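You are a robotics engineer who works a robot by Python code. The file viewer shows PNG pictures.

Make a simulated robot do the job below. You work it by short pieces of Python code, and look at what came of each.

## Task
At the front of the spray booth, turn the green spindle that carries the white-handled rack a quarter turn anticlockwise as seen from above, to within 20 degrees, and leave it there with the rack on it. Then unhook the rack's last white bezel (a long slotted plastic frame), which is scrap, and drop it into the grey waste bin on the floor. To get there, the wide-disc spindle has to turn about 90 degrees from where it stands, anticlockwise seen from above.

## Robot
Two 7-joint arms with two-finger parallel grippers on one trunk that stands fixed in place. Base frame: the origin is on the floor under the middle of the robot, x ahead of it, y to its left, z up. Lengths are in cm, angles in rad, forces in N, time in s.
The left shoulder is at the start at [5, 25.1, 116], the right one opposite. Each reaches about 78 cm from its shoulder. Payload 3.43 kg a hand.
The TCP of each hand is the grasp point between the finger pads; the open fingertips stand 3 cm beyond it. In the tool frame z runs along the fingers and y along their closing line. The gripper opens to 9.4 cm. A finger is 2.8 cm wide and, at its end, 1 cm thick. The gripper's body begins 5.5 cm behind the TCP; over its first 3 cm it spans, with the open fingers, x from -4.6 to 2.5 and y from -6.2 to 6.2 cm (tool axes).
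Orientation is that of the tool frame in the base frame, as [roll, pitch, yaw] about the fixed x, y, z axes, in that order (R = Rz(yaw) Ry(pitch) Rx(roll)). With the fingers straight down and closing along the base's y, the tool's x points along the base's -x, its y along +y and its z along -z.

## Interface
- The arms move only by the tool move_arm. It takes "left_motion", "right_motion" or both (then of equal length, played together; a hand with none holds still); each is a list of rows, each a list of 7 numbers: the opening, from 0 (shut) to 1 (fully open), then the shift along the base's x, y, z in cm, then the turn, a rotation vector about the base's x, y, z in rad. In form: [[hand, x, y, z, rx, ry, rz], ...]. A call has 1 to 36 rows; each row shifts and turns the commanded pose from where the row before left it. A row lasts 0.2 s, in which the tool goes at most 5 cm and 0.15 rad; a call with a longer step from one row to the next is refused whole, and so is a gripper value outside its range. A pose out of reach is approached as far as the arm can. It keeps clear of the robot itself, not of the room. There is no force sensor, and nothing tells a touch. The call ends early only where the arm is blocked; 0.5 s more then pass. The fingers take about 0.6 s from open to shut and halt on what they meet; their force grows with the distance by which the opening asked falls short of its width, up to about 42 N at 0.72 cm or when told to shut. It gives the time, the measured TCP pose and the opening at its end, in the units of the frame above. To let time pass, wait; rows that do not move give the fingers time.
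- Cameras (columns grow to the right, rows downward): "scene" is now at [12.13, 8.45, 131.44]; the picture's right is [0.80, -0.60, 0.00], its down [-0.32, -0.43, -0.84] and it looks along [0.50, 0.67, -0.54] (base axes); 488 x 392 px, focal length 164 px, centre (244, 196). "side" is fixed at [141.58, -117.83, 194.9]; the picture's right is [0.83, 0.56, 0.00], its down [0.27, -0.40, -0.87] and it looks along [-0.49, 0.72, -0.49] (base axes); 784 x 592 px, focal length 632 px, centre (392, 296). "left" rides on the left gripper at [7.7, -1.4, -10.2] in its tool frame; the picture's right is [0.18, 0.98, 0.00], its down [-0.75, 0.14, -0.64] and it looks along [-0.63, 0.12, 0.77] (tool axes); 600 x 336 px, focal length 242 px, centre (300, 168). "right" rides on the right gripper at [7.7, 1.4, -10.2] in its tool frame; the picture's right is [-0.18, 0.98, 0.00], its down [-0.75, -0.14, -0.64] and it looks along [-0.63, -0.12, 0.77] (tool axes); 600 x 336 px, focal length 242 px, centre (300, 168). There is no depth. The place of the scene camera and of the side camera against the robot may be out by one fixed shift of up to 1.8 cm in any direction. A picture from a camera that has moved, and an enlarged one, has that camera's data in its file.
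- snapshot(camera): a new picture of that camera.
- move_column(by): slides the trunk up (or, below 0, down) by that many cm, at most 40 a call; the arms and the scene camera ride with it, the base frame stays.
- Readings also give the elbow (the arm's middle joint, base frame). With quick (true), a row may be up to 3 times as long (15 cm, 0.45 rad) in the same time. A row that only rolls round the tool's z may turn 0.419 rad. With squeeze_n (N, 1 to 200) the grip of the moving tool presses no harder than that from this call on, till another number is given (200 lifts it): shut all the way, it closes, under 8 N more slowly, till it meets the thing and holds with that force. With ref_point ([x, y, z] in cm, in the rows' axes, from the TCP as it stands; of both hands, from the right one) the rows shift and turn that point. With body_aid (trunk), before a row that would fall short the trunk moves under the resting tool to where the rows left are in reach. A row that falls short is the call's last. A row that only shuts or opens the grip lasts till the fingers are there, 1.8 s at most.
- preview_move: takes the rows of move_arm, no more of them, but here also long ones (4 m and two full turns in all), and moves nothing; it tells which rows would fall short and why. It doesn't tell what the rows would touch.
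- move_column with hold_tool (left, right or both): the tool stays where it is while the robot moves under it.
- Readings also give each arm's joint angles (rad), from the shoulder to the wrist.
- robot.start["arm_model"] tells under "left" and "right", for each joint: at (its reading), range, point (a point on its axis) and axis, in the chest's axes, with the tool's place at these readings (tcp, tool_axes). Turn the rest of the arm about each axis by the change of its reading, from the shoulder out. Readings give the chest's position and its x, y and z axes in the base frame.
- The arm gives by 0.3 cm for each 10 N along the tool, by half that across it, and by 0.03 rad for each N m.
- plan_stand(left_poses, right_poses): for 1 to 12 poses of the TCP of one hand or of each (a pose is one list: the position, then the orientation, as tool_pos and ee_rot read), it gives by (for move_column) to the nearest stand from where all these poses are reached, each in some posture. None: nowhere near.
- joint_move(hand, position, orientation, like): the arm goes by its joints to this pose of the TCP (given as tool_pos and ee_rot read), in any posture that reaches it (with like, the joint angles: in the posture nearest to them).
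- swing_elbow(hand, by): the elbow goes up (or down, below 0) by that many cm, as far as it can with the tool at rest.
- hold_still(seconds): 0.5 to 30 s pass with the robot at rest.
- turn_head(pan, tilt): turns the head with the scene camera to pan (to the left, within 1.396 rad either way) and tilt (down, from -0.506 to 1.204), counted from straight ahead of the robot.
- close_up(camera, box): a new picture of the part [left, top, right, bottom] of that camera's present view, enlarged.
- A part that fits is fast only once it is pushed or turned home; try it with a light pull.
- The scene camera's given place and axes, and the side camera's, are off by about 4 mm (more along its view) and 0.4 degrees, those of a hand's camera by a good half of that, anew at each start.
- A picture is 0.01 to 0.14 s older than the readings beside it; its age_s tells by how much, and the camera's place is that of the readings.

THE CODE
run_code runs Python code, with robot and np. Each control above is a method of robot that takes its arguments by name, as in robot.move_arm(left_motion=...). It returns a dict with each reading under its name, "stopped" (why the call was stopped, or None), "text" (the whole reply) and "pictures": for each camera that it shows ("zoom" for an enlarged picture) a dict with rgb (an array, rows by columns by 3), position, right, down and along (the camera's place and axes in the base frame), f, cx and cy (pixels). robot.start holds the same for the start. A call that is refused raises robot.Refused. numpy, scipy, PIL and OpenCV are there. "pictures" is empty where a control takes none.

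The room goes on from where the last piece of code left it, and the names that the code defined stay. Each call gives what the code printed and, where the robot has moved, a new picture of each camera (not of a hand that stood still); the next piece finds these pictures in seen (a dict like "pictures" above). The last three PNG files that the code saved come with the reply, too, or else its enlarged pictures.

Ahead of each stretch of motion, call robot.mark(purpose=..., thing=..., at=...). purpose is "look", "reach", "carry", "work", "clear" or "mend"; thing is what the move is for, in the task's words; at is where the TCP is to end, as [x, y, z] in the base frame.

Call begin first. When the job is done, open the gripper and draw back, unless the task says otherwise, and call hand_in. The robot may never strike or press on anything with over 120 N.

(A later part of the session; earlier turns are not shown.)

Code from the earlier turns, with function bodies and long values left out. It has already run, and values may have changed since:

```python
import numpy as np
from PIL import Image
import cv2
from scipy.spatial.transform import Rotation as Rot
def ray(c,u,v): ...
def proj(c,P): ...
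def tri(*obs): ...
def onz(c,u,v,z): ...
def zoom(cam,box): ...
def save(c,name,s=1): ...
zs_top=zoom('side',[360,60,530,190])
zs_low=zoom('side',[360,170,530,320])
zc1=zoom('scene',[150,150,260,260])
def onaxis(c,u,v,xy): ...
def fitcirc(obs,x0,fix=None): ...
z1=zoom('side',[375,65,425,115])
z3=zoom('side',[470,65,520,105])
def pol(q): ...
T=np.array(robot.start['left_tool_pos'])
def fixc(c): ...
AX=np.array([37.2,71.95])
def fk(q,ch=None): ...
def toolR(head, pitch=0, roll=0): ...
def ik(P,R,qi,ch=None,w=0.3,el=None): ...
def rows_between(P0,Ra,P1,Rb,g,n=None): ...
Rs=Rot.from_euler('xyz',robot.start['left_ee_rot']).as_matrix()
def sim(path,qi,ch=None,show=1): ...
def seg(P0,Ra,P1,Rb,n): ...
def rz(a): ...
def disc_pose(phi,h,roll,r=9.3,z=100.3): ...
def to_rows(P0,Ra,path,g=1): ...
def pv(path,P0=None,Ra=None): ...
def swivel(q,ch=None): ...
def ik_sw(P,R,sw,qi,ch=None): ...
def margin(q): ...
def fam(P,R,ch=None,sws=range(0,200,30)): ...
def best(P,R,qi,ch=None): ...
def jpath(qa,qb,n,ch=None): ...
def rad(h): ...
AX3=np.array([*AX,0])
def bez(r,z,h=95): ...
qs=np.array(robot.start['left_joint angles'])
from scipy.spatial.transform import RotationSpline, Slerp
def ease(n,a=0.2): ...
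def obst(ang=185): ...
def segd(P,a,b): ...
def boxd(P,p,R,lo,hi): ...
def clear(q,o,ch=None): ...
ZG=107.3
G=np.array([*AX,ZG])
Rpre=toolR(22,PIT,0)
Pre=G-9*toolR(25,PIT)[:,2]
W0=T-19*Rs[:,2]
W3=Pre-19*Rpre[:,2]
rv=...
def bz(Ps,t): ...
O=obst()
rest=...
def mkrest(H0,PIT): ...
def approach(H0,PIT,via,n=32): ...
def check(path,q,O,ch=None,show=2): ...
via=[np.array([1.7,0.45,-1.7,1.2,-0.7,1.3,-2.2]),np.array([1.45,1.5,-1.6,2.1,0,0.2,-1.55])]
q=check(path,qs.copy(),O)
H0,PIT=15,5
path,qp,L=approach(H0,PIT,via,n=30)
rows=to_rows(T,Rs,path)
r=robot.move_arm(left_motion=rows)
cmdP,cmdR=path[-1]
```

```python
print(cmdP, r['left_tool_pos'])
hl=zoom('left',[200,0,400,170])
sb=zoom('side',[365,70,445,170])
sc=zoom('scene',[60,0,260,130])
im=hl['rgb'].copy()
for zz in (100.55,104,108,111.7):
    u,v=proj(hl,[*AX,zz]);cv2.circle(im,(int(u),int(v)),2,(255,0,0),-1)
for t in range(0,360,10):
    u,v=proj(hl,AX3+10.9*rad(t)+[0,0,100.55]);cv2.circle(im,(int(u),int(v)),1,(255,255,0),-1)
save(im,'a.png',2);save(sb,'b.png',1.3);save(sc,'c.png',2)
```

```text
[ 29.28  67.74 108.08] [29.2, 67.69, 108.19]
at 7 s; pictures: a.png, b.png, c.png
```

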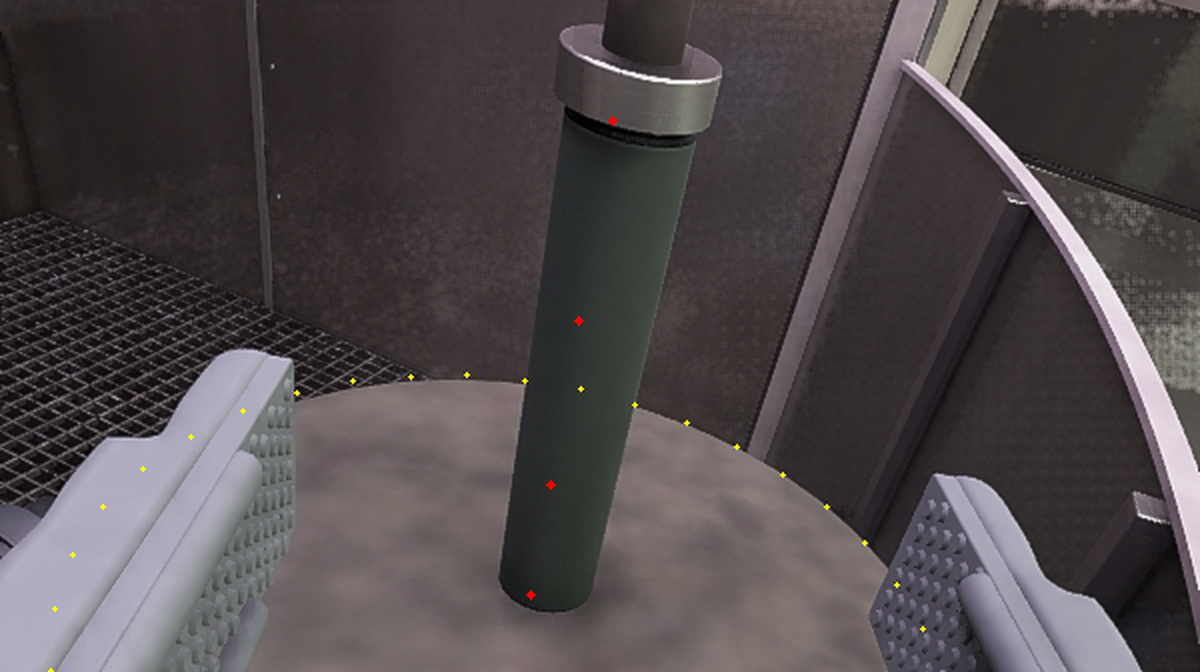

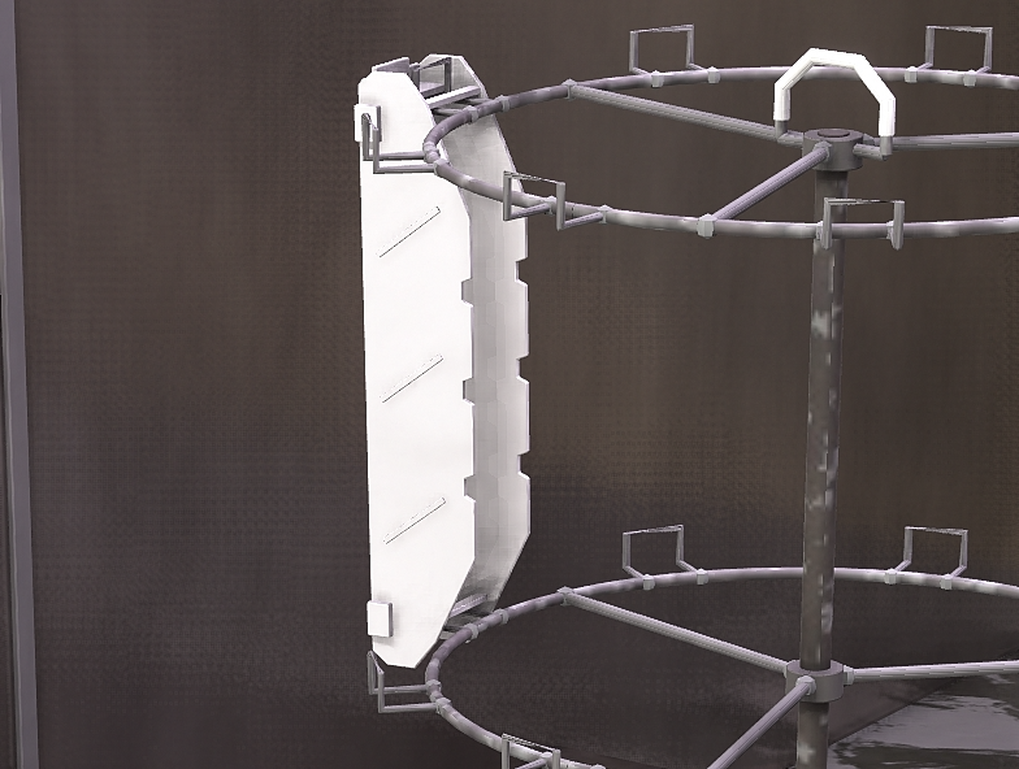

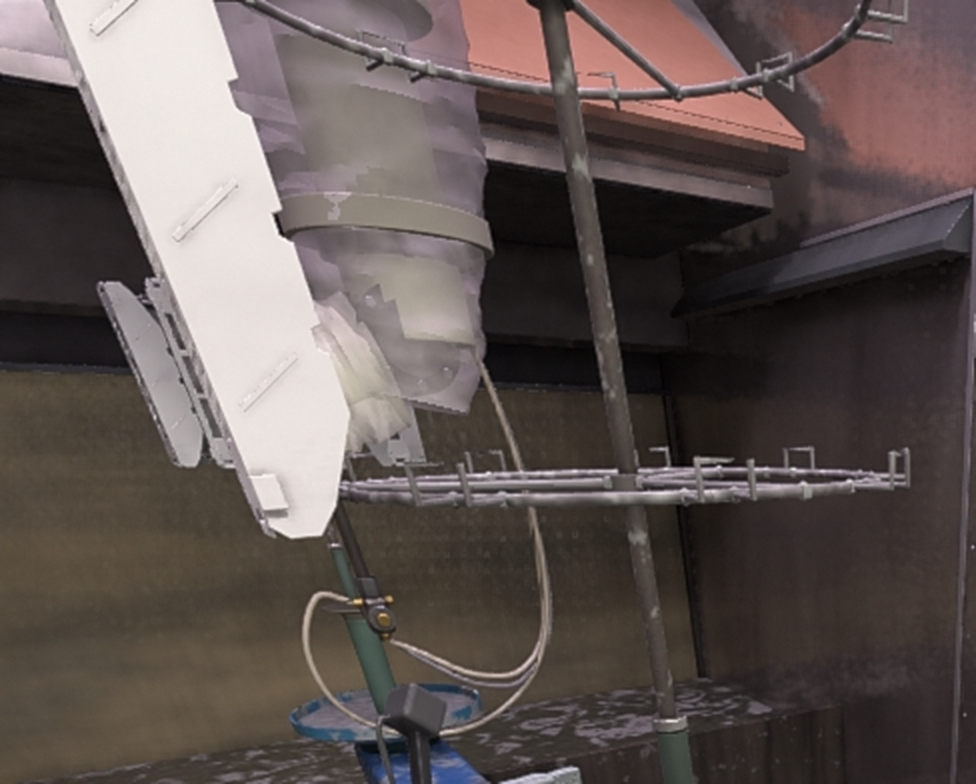

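```python
def cur(r): return np.array(r['left_tool_pos']),Rot.from_euler('xyz',r['left_ee_rot']).as_matrix()
P1,R1=cur(r)
print(R1,toolR(25,5))
for x,y in [(1.3,4.7),(1.3,-4.7),(-1.3,4.7),(-1.3,-4.7)]:
    print(x,y,2*proj(hl,P1+R1@[x,y,3]))
# shaft base centre and collar
for nm,(u,v),(c,u2,v2),(c3,u3,v3) in [('base',(547,580),(zs_low,380,247),(zc1,461/2,173/2)),('collar top',(641,52),(zs_low,384,128),(sc,671/2,721/2))]:
    print(nm,tri((hl,u/2,v/2),(fixc(c),u2,v2),(fixc(c3),u3,v3)),tri((fixc(c),u2,v2),(fixc(c3),u3,v3)))
print(onz(hl,547/2,580/2,100.55))
print(onaxis(hl,641/2,52/2,AX))
# shaft diameter
d=np.dot(np.array([*AX,104])-hl['position'],hl['along']);print('dia',(620-513)/2/hl['f']*d)
sf=zoom('side',[385,170,465,250]);cf=zoom('scene',[150,140,230,200])
for c,n,s in ((sf,'a.png',1.3),(cf,'b.png',2)):
    im=c['rgb'].copy()
    for x in (1.4,-1.4):
        for y in (4.7,5.7,-4.7,-5.7):
            u,v=proj(fixc(c),P1+R1@[x,y,3]);cv2.circle(im,(int(round(u)),int(round(v))),1,(255,0,0),-1)
    save(im,n,s)
```

```text
[[ 0.08  0.42  0.9 ]
 [ 0.03 -0.91  0.42]
 [ 1.   -0.01 -0.09]] [[ 0.08  0.42  0.9 ]
 [ 0.04 -0.91  0.42]
 [ 1.    0.   -0.09]]
1.3 4.7 [906.08 478.13]
1.3 -4.7 [290.93 372.03]
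-1.3 4.7 [848.28 609.8 ]
-1.3 -4.7 [294.07 524.47]
base (array([ 37.45,  71.77, 100.74]), [0.22, 0.12, 0.31]) (array([ 37.35,  72.01, 100.54]), [0.18, 0.18])
collar top (array([ 37.42,  71.7 , 112.5 ]), [0.3, 0.18, 0.48]) (array([ 37.38,  71.82, 112.3 ]), [0.32, 0.32])
[ 37.99  71.91 100.55]
[ 37.3   71.69 112.83]
dia 2.478895856128628
at 7 s; pictures: a.png, b.png
```

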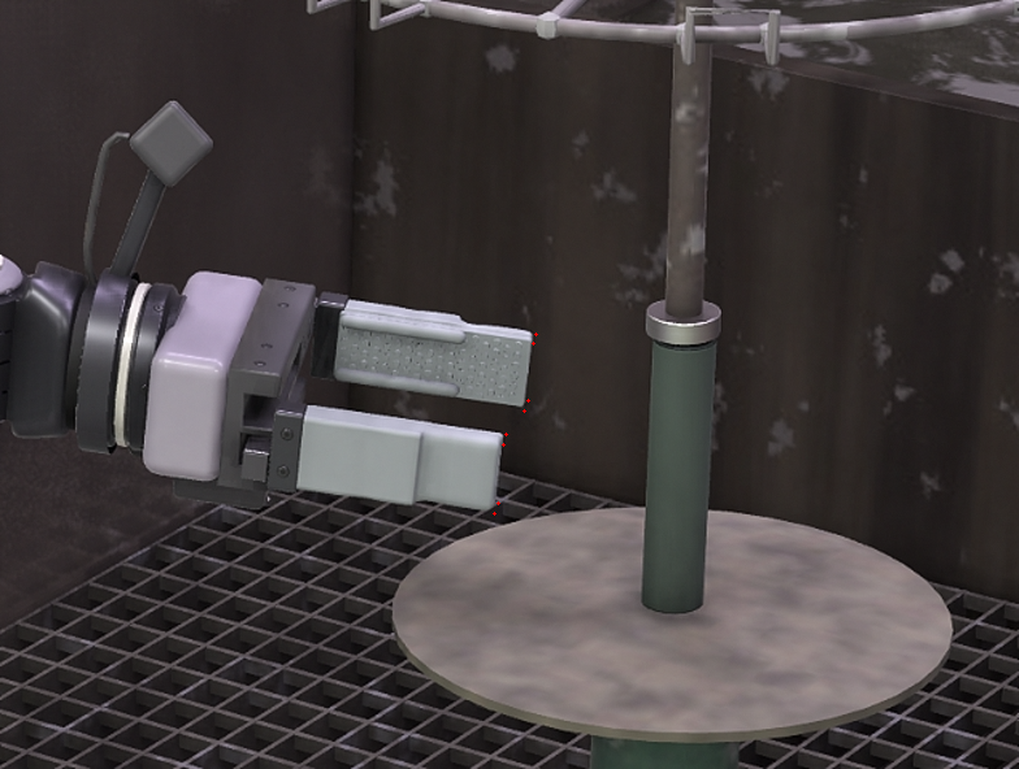

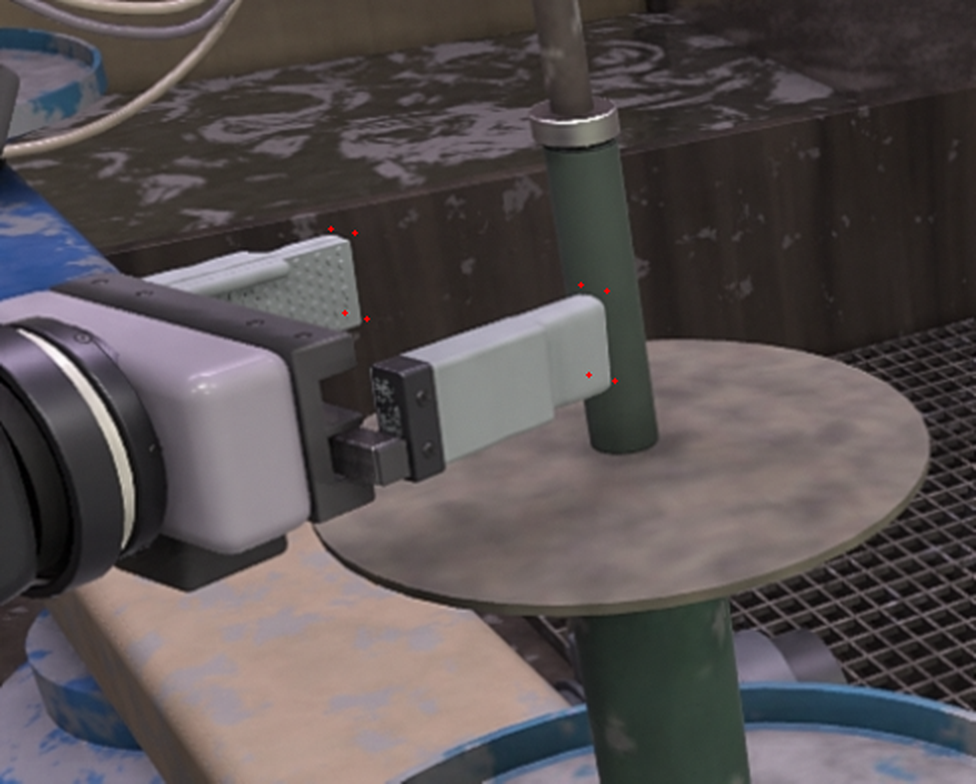

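```python
AX=np.array([37.38,71.8]);AX3=np.array([*AX,0]);G=np.array([*AX,ZG])
Rg=toolR(H0,PIT,0)
sl=Slerp([0,1],Rot.from_matrix([cmdR,Rg]))
path=[(cmdP+(G-cmdP)*t,sl(t).as_matrix()) for t in ease(6,0.3)]
print(pv(path+mkrest(H0,PIT)[1:],cmdP,cmdR))
t=pv(path+mkrest(H0,PIT)[1:7],cmdP,cmdR);print(t)
if 'every row' in t:
    rows=to_rows(cmdP,cmdR,path,[1,1,1,0.95,0.85,0.7])+[[0,0,0,0,0,0,0]]
    robot.mark(purpose='reach',thing='green spindle',at=[float(x) for x in G])
    r=robot.move_arm(left_motion=rows);print(r['text'])
    cmdP,cmdR=path[-1]
```

```text
every row is in reach
every row is in reach
time: 9.2
left_tool_pos: [37.27, 71.96, 107.46]
left_ee_rot: [-3.102, -1.487, 0.221]
left_opening: 2.88
left_joint angles: [1.874, 2.032, -1.93, 1.546, -0.126, 0.194, -1.597]
left_elbow: [-5.9, 52.54, 111.83]
right_tool_pos: [36.54, -17.08, 138.62]
right_ee_rot: [3.14, 0.0, 3.141]
right_opening: 9.39
right_joint angles: [2.85, 0.209, -2.363, 1.031, -0.389, 2.009, -2.578]
right_elbow: [14.63, -30.28, 143.77]
left joints allow a turn about the tool's z of: [2.269, -5.585]
trunk travel left (down, up): [-37.5, 5.7]
chest position: [-0.07, -0.04, 116.0]
chest axes: [[1.0, 0.0, 0.0], [0.0, 1.0, -0.0002], [0.0, 0.0002, 1.0]]
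head pan, tilt: [0.932, 0.572]
at 9 s; pictures: scene, left, side
```

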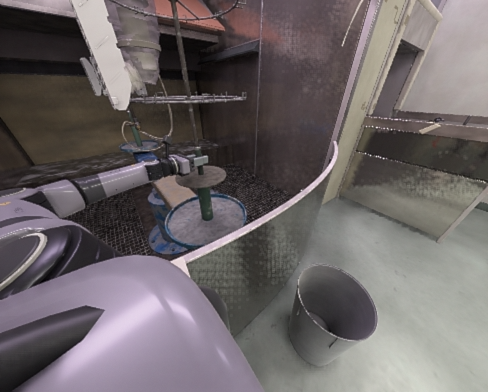

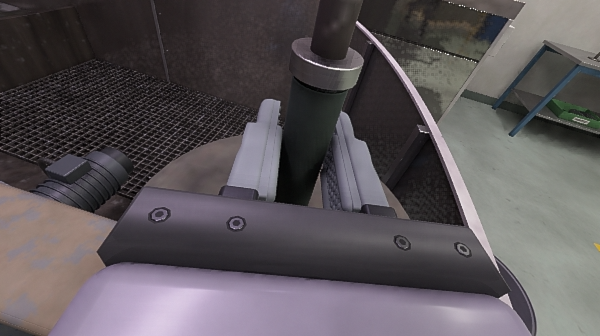

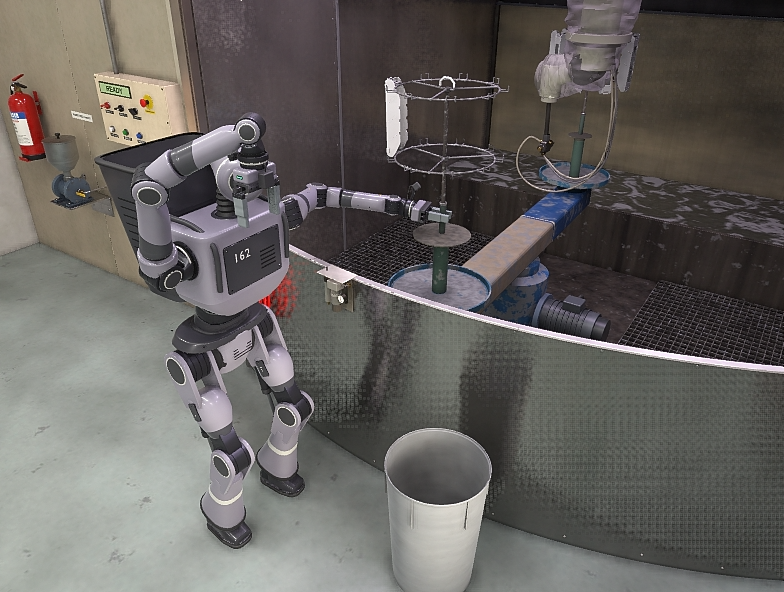

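```python
g0_disc=zoom('side',[405,195,485,265]);g0_top=zoom('side',[360,60,530,190])
AX=np.array([37.33,71.93]);AX3=np.array([*AX,0]);G2=np.array([*AX,ZG])
path=[(cmdP+(G2-cmdP)*min(1,t*6),toolR(H0+90*t,PIT,0)) for t in ease(24,0.3)]
q=np.array(r['left_joint angles'])
for i,(P,R) in enumerate(path):
    for k in range(3): q,e=ik(P,R,q)
    if i%3==2: print(i,q,fk(q)[2][3].round(0),list(clear(q,obst(185+90*ease(24,0.3)[i])).values()),'%.2f'%e)
t=pv(path,cmdP,cmdR);print(t)
if 'every row' in t:
    robot.mark(purpose='work',thing='green spindle',at=[float(x) for x in G2])
    r=robot.move_arm(left_motion=to_rows(cmdP,cmdR,path,0));print(r['text'])
    cmdP,cmdR=path[-1]
    g1_disc=zoom('side',[405,195,485,265]);g1_top=zoom('side',[360,60,530,190])
    save(g1_top,'a.png',1.3);save(np.hstack([g0_disc['rgb'],g1_disc['rgb']]),'b.png')
```

```text
2 [ 1.88  2.04 -1.94  1.6  -0.12  0.06 -1.59] [ -6.  52. 112.] [10.6, 8.1, 2.4, 3.4, 16.4] 0.00
5 [ 1.89  2.04 -1.96  1.73 -0.12 -0.27 -1.59] [ -6.  52. 112.] [10.6, 8.1, 2.4, 3.5, 16.2] 0.00
8 [ 1.93  1.97 -2.03  1.82 -0.13 -0.68 -1.55] [ -4.  53. 112.] [10.6, 8.1, 2.4, 3.5, 15.9] 0.00
11 [ 1.96  1.85 -2.09  1.83 -0.11 -1.06 -1.48] [ -1.  54. 113.] [10.6, 8.1, 2.4, 3.5, 16.0] 0.00
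14 [ 1.96  1.68 -2.15  1.77 -0.02 -1.4  -1.4 ] [  4.  55. 114.] [10.6, 8.1, 2.4, 3.5, 16.7] 0.00
17 [ 1.92  1.49 -2.18  1.63  0.12 -1.65 -1.3 ] [  9.  55. 116.] [9.9, 8.1, 2.4, 3.5, 17.0] 0.00
20 [ 1.87  1.35 -2.17  1.47  0.27 -1.8  -1.24] [ 13.  54. 117.] [8.0, 7.8, 2.4, 3.5, 17.2] 0.00
23 [ 1.84  1.29 -2.16  1.39  0.32 -1.84 -1.22] [ 15.  53. 118.] [7.3, 7.6, 2.4, 3.5, 17.3] 0.00
every row is in reach
time: 14.2
left_tool_pos: [37.59, 71.64, 107.49]
left_ee_rot: [-3.098, -1.491, 1.779]
left_opening: 2.87
left_joint angles: [1.82, 1.295, -2.135, 1.403, 0.304, -1.848, -1.23]
left_elbow: [14.62, 53.34, 117.49]
right_tool_pos: [36.64, -17.12, 138.67]
right_ee_rot: [3.138, 0.0, 3.141]
right_opening: 9.39
right_joint angles: [2.852, 0.211, -2.363, 1.037, -0.389, 2.005, -2.576]
right_elbow: [14.63, -30.17, 143.95]
left joints allow a turn about the tool's z of: [1.745, -4.363]
trunk travel left (down, up): [-37.5, 5.7]
chest position: [0.19, 0.0, 115.97]
chest axes: [[1.0, 0.0, -0.0009], [0.0, 1.0, 0.0005], [0.0009, -0.0005, 1.0]]
head pan, tilt: [0.932, 0.572]
at 14 s; pictures: scene, left, side, a.png, b.png
```

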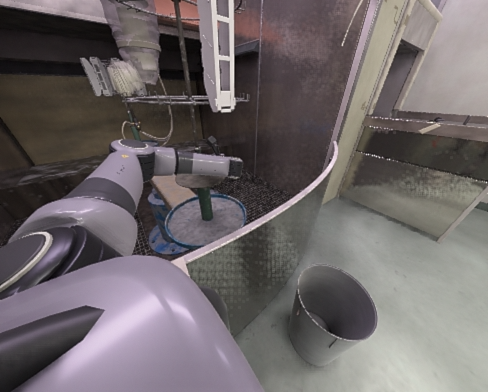

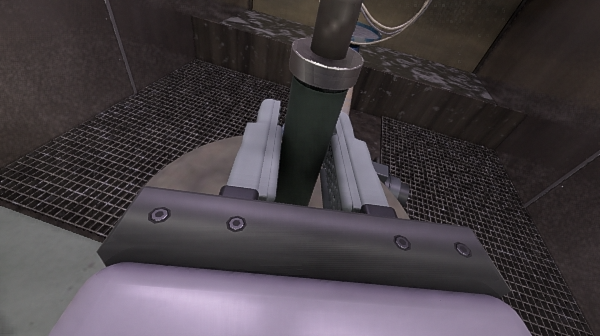

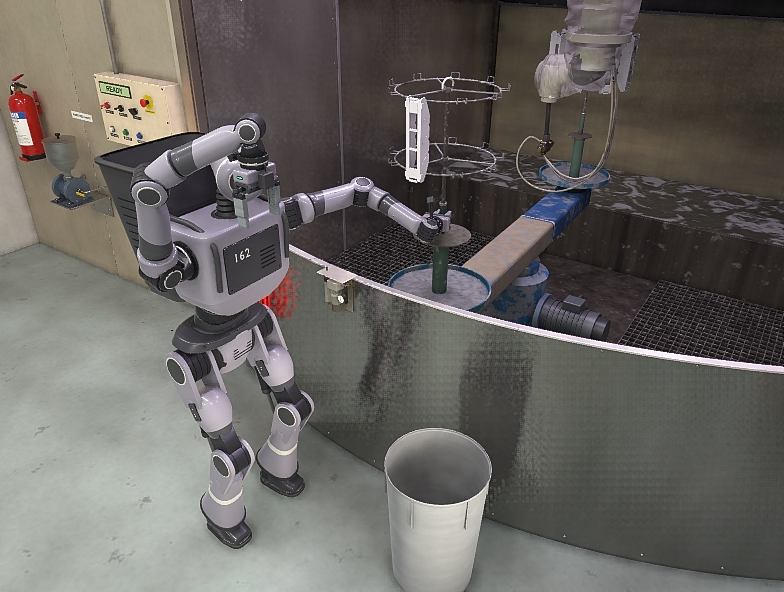

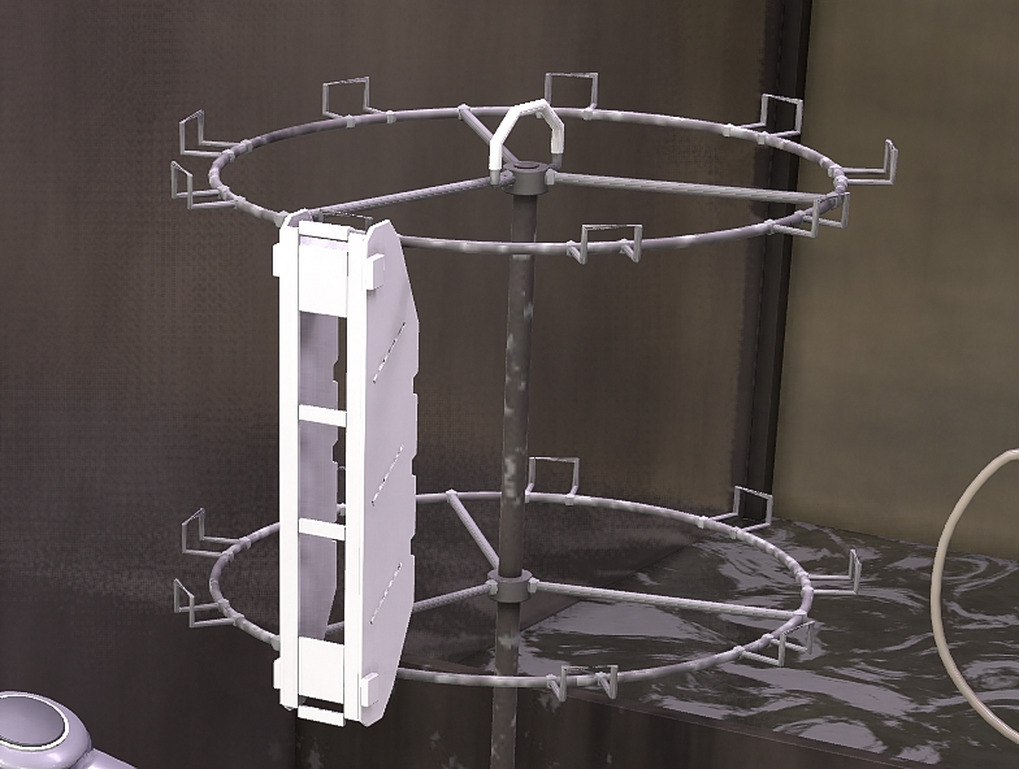

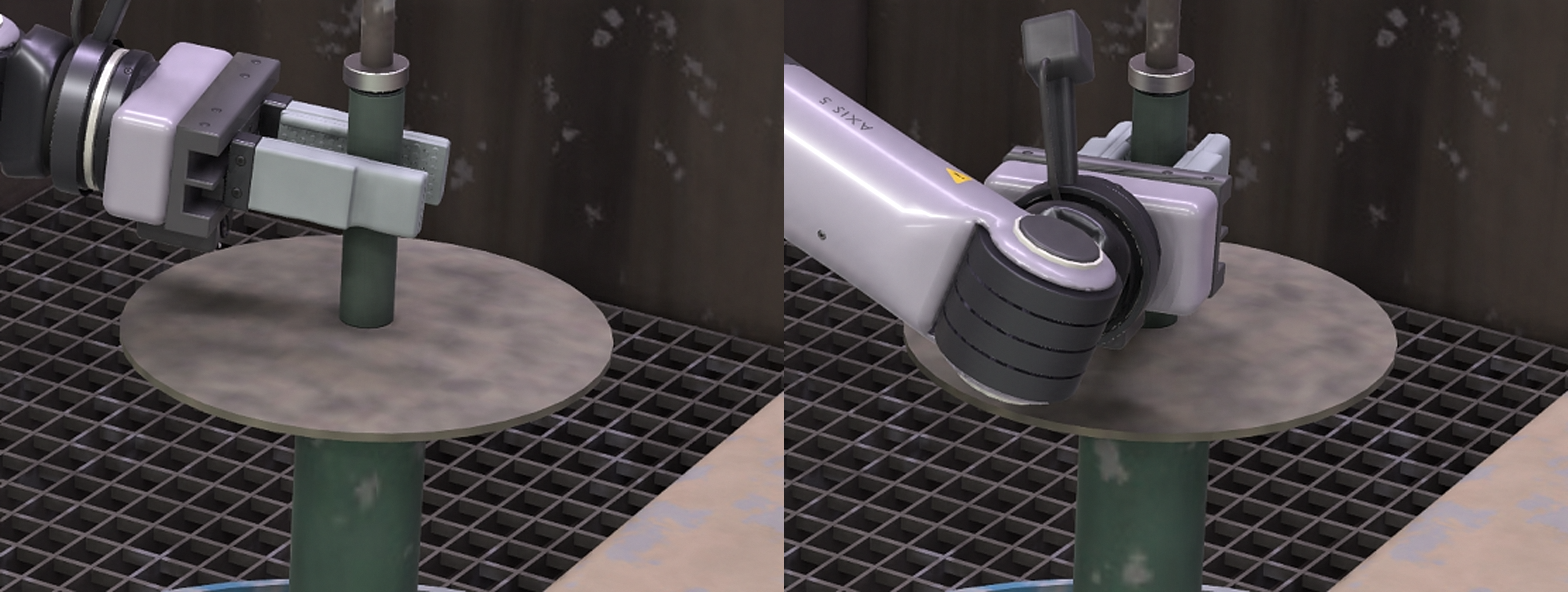

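```python
C=np.array([35.8,71.8])
for u,v in [(465,110),(452,494)]:
    print('spoke',pol(onz(g1_top,u/1.3,v/1.3,152.72 if v<300 else 129.27)))
print('spoke low',pol(onz(g1_top,802/1.3,615/1.3,129.27)))
print('start low spokes',pol(onz(zs_top,320,514,129.27)),pol(onz(zs_top,247,398,129.27)),pol(onz(zs_top,613,434,129.27)))
b_top=zoom('side',[395,88,440,128]);b_bot=zoom('side',[395,150,440,190]);b_sc=zoom('scene',[170,0,270,120])
save(b_top,'a.png',1.3);save(b_bot,'b.png',1.3);save(b_sc,'c.png',2.4)
```

```text
spoke [ 18.6  130.47 152.72]
spoke [ 18.83 130.35 129.27]
spoke low [ 17.78  12.68 129.27]
start low spokes [ 17.25 283.09 129.27] [ 17.09 162.08 129.27] [ 18.01  45.26 129.27]
at 14 s; pictures: a.png, b.png, c.png
```

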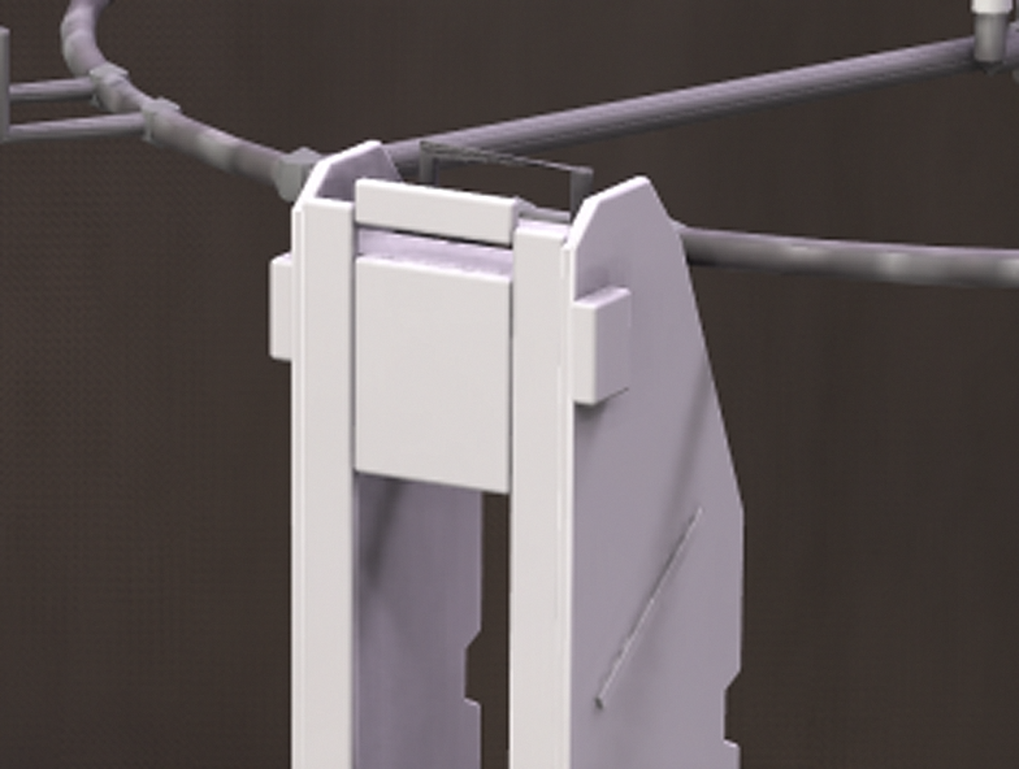

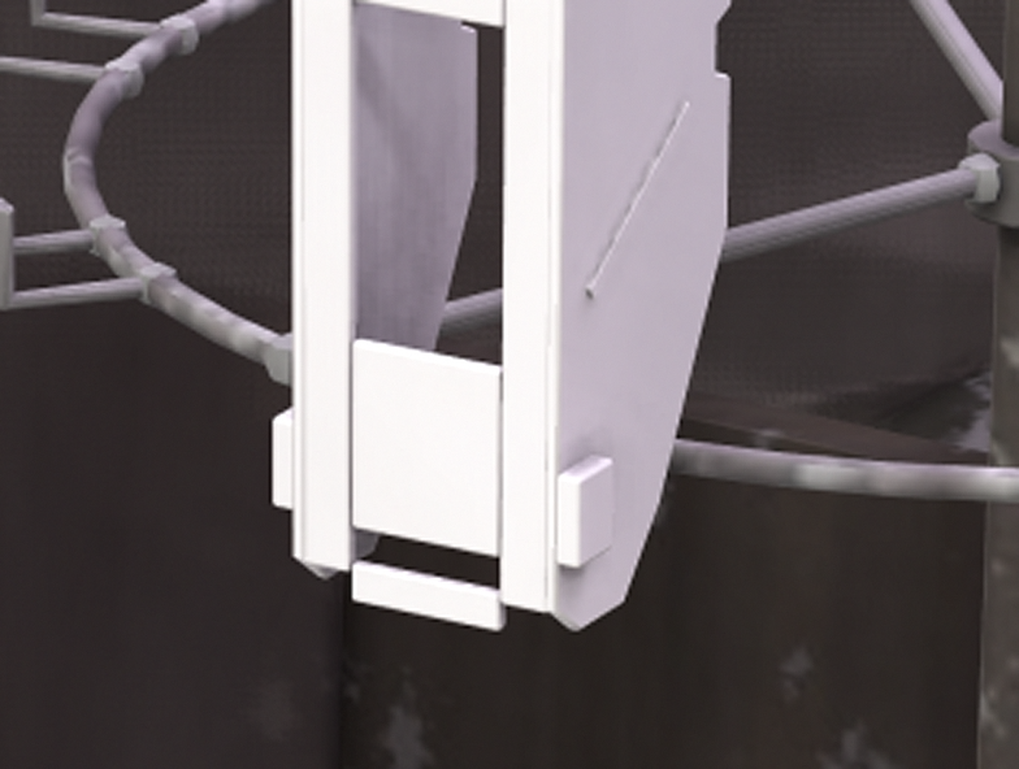

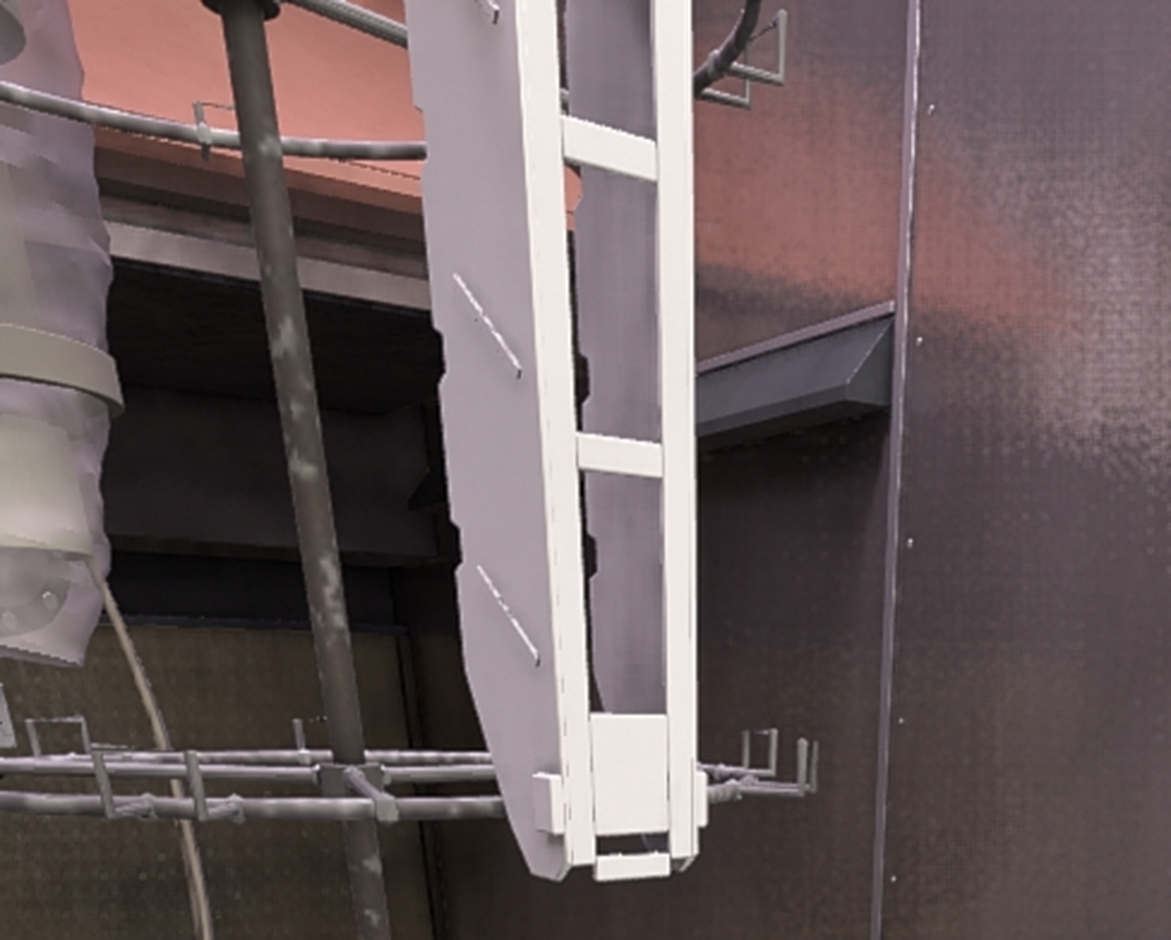

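```python
C=AX.copy()
fb,fs,ft,ftt=fixc(b_bot),fixc(b_sc),fixc(g1_top),fixc(b_top)
pts={}
for nm,c,(u,v),(u2,v2) in [('panel TL',fb,(355,340),(591,713)),('panel TR',fb,(500,367),(666,715)),('panel BL',fb,(355,528),(595,835)),('panel BR',fb,(498,555),(668,831)),
   ('bar1 L',ft,(299,518),(577,433)),('bar1 R',ft,(345,526),(661,445)),('bar2 L',ft,(299,404),(562,115)),('bar2 R',ft,(346,412),(656,143)),
   ('out BL',fb,(295,556),(567,865)),('out BR',fb,(552,612),(697,853)),('endbar L',fb,(354,598),(597,880)),('endbar R',fb,(500,630),(669,875))]:
    p,e=tri((c,u/1.3,v/1.3),(fs,u2/2.4,v2/2.4));pts[nm]=p;print(nm,p,e,pol(p))
# start pose: side plate outline
fsb,fsc=fixc(sb),fixc(sc)
for nm,(u,v),(u2,v2) in [('rib1 lo',(380,256),(95,35)),('rib2 lo',(383,402),(176,238)),('rib2 hi',(441,357),(235,182)),('rib3 lo',(386,543),(243,408)),('inner knee',(475,559),(349,410)),('bottom in',(416,667),(322,535)),('bottom out',(387,666),(291,538))]:
    p,e=tri((fsb,u/1.3,v/1.3),(fsc,u2/2,v2/2));print(nm,p,e,pol(p))
save(zoom('side',[385,72,412,95]) if False else z1,'a.png',1.5)
im=Image.fromarray(sb['rgb']).crop((250,420,430,560)).resize((1080,840),Image.LANCZOS);im.save('b.png')
im=Image.fromarray(sb['rgb']).crop((250,20,430,160)).resize((1080,840),Image.LANCZOS);im.save('c.png')
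```

```text
panel TL [ 36.99  49.53 131.24] [0.17, 0.17] [ 22.41 269.13 131.24]
panel TR [ 39.78  49.65 131.21] [0.2, 0.2] [ 22.42 276.28 131.21]
panel BL [ 36.93  49.68 127.92] [0.16, 0.16] [ 22.26 268.98 127.92]
panel BR [ 39.75  49.73 127.94] [0.18, 0.18] [ 22.33 276.21 127.94]
bar1 L [ 37.02  49.36 137.84] [0.2, 0.2] [ 22.57 269.21 137.84]
bar1 R [ 39.85  49.47 137.82] [0.21, 0.21] [ 22.6  276.4  137.82]
bar2 L [ 37.07  49.18 143.97] [0.21, 0.21] [ 22.75 269.33 143.97]
bar2 R [ 39.92  49.27 143.93] [0.21, 0.21] [ 22.81 276.52 143.93]
out BL [ 35.78  49.61 127.18] [0.21, 0.21] [ 22.37 266.03 127.18]
out BR [ 40.86  49.68 127.21] [0.15, 0.15] [ 22.53 279.01 127.21]
endbar L [ 36.91  49.71 126.65] [0.18, 0.18] [ 22.22 268.91 126.65]
endbar R [ 39.77  49.81 126.62] [0.18, 0.18] [ 22.26 276.28 126.62]
rib1 lo [ 15.72  68.65 145.64] [0.09, 0.09] [ 21.86 188.64 145.64]
rib2 lo [ 15.95  68.49 139.14] [0.06, 0.06] [ 21.66 189.15 139.14]
rib2 hi [ 19.05  68.69 141.51] [0.12, 0.12] [ 18.57 190.06 141.51]
rib3 lo [ 16.12  68.45 132.61] [0.08, 0.08] [ 21.49 189.31 132.61]
inner knee [ 20.9   68.71 132.58] [0.05, 0.05] [ 16.74 191.09 132.58]
bottom in [ 17.63  68.74 126.81] [0.16, 0.16] [ 19.96 189.19 126.81]
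bottom out [ 16.13  68.5  126.72] [0.12, 0.12] [ 21.48 189.2  126.72]
at 14 s; pictures: a.png, b.png, c.png
```

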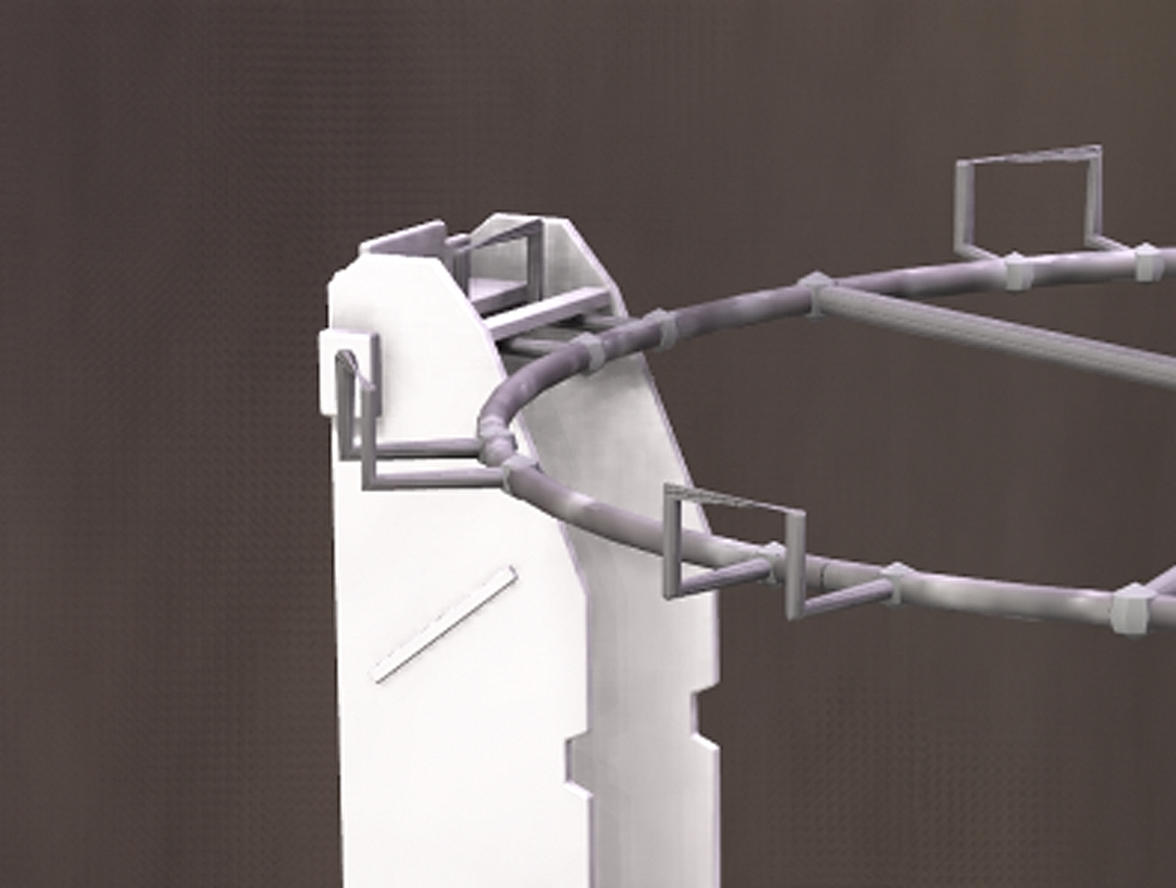

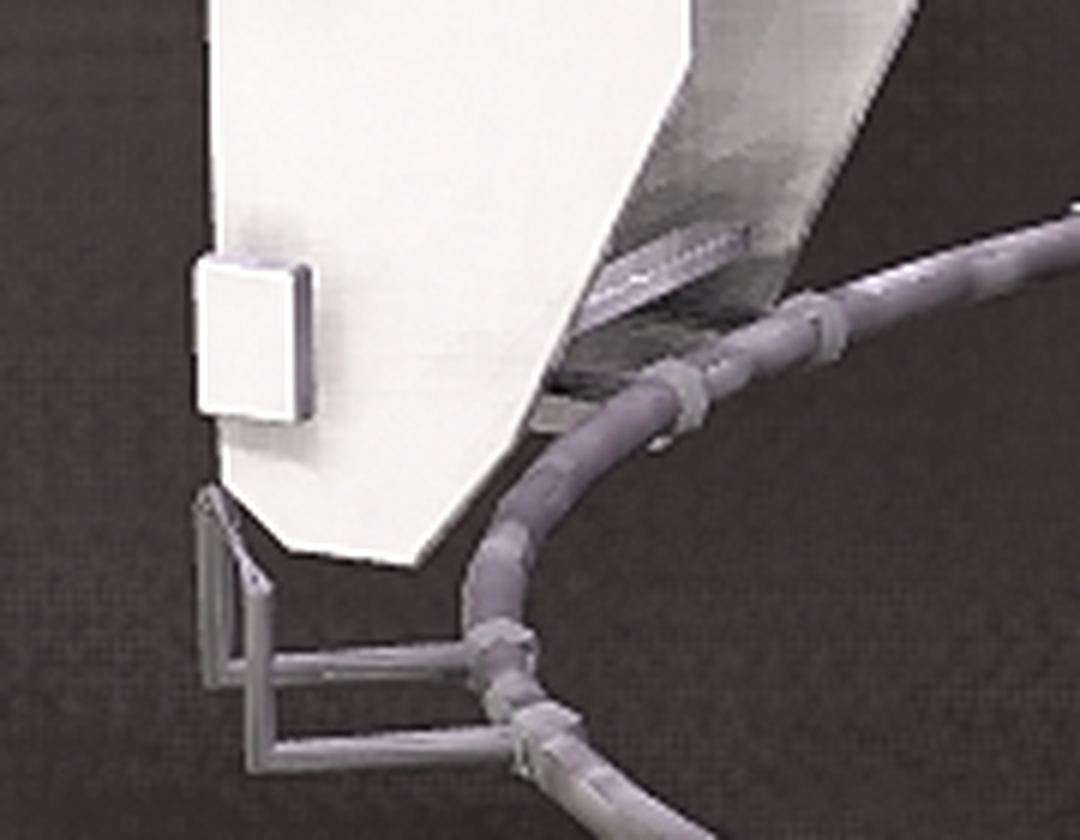

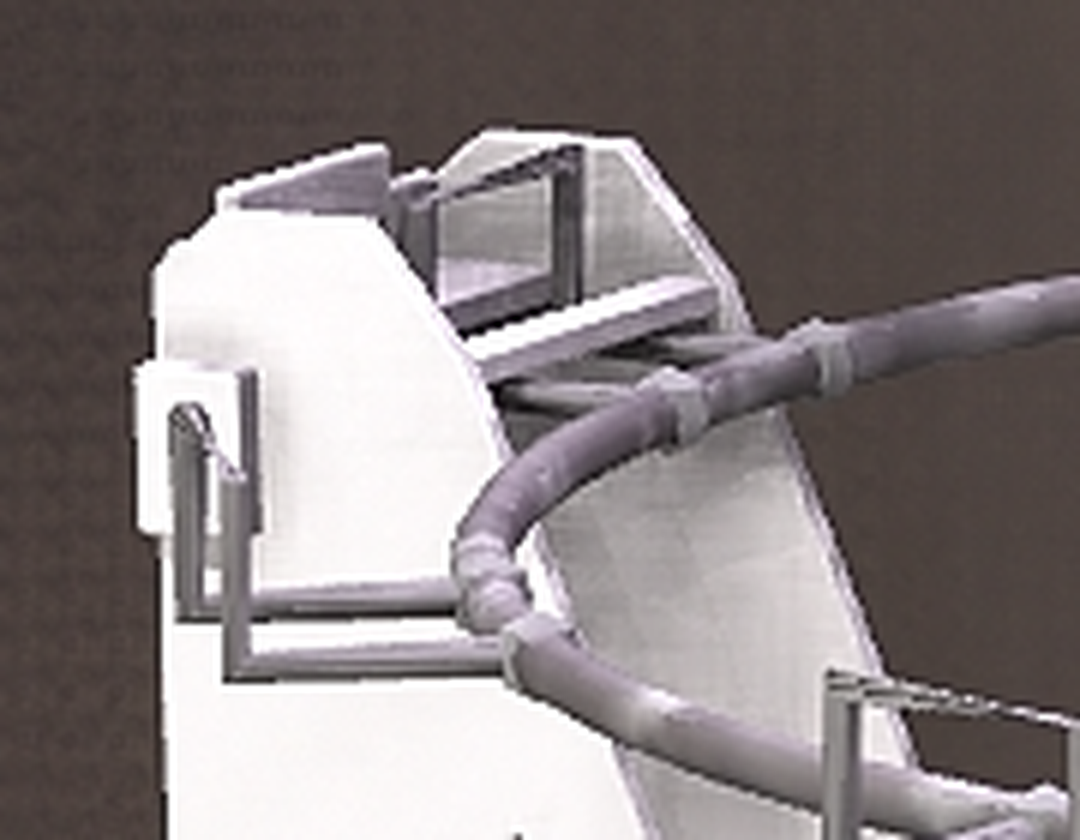

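```python
def loc(c,u,v,t,ang):
    o,d=ray(c,u,v);n=rad(ang+90);s=(t-(o-AX3)@n)/(d@n);p=o+s*d-AX3
    return np.array([p@rad(ang),p[2]])
A0=182.6
fz1=fixc(z1)
for nm,(u,v),t in [('near top out',(362,255),2.55),('near top in',(437,259),2.55),('near knee',(585,592),2.55),('near out corner',(330,283),2.55),('near front mid',(337,600),2.55),
  ('far top out',(495,213),-2.35),('far top in',(567,219),-2.35),('far knee',(718,548),-2.35),
  ('bar out top',(587,288),-2.35),('bar in top',(609,293),-2.35),('bar in bot',(610,308),-2.35),
  ('hook far top',(536,221),-1.35),('hook far L',(529,260),-1.35),('hook far R',(543,260),-1.35),('hook near top',(462,248),1.35),
  ('clamp near',(593,352),1.35),('clamp far',(660,328),-1.35)]:
    print(nm,loc(fz1,u/1.5,v/1.5,t,A0))
# empty hook seen side on
fz3=fixc(z3)
for A in (24.5,26):
  for nm,(u,v),t in [('clamp',(459,387),-1.35),('corner',(592,396),-1.35),('top',(596,314),-1.35),('clamp2',(465,365),1.35),('top2',(600,293),1.35)]:
    o,d=ray(fz3,u,v);n=rad(A+90);s=(t-(o-AX3)@n)/(d@n);p=o+s*d-AX3;print(A,nm,p@rad(A),p[2])
```

```text
near top out [ 21.97 153.77]
near top in [ 20.27 153.85]
near knee [ 16.92 147.97]
near out corner [ 22.71 153.18]
near front mid [ 22.58 147.2 ]
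far top out [ 21.93 153.81]
far top in [ 20.29 153.85]
far knee [ 16.79 147.95]
bar out top [ 19.82 152.59]
bar in top [ 19.32 152.54]
bar in bot [ 19.3  152.26]
hook far top [ 20.39 153.95]
hook far L [ 20.55 153.2 ]
hook far R [ 20.23 153.23]
hook near top [ 20.44 153.86]
clamp near [ 17.48 152.21]
clamp far [ 17.57 152.21]
24.5 clamp 17.012532003985523 152.49996697480486
24.5 corner 19.91056485532939 152.40305612919727
24.5 top 19.842661489580635 154.14111399247875
24.5 clamp2 17.09953331046652 152.44994036388442
24.5 top2 19.919630886493128 154.08429043953691
26 clamp 16.982044583145957 152.4129694466689
26 corner 19.88793175987576 152.3009525872158
26 top 19.819820883098107 154.04355795362542
26 clamp2 17.13996200877033 152.36329937628884
26 top2 19.967664533276317 153.98726169840344
at 14 s; pictures: none, as the robot has not moved
```

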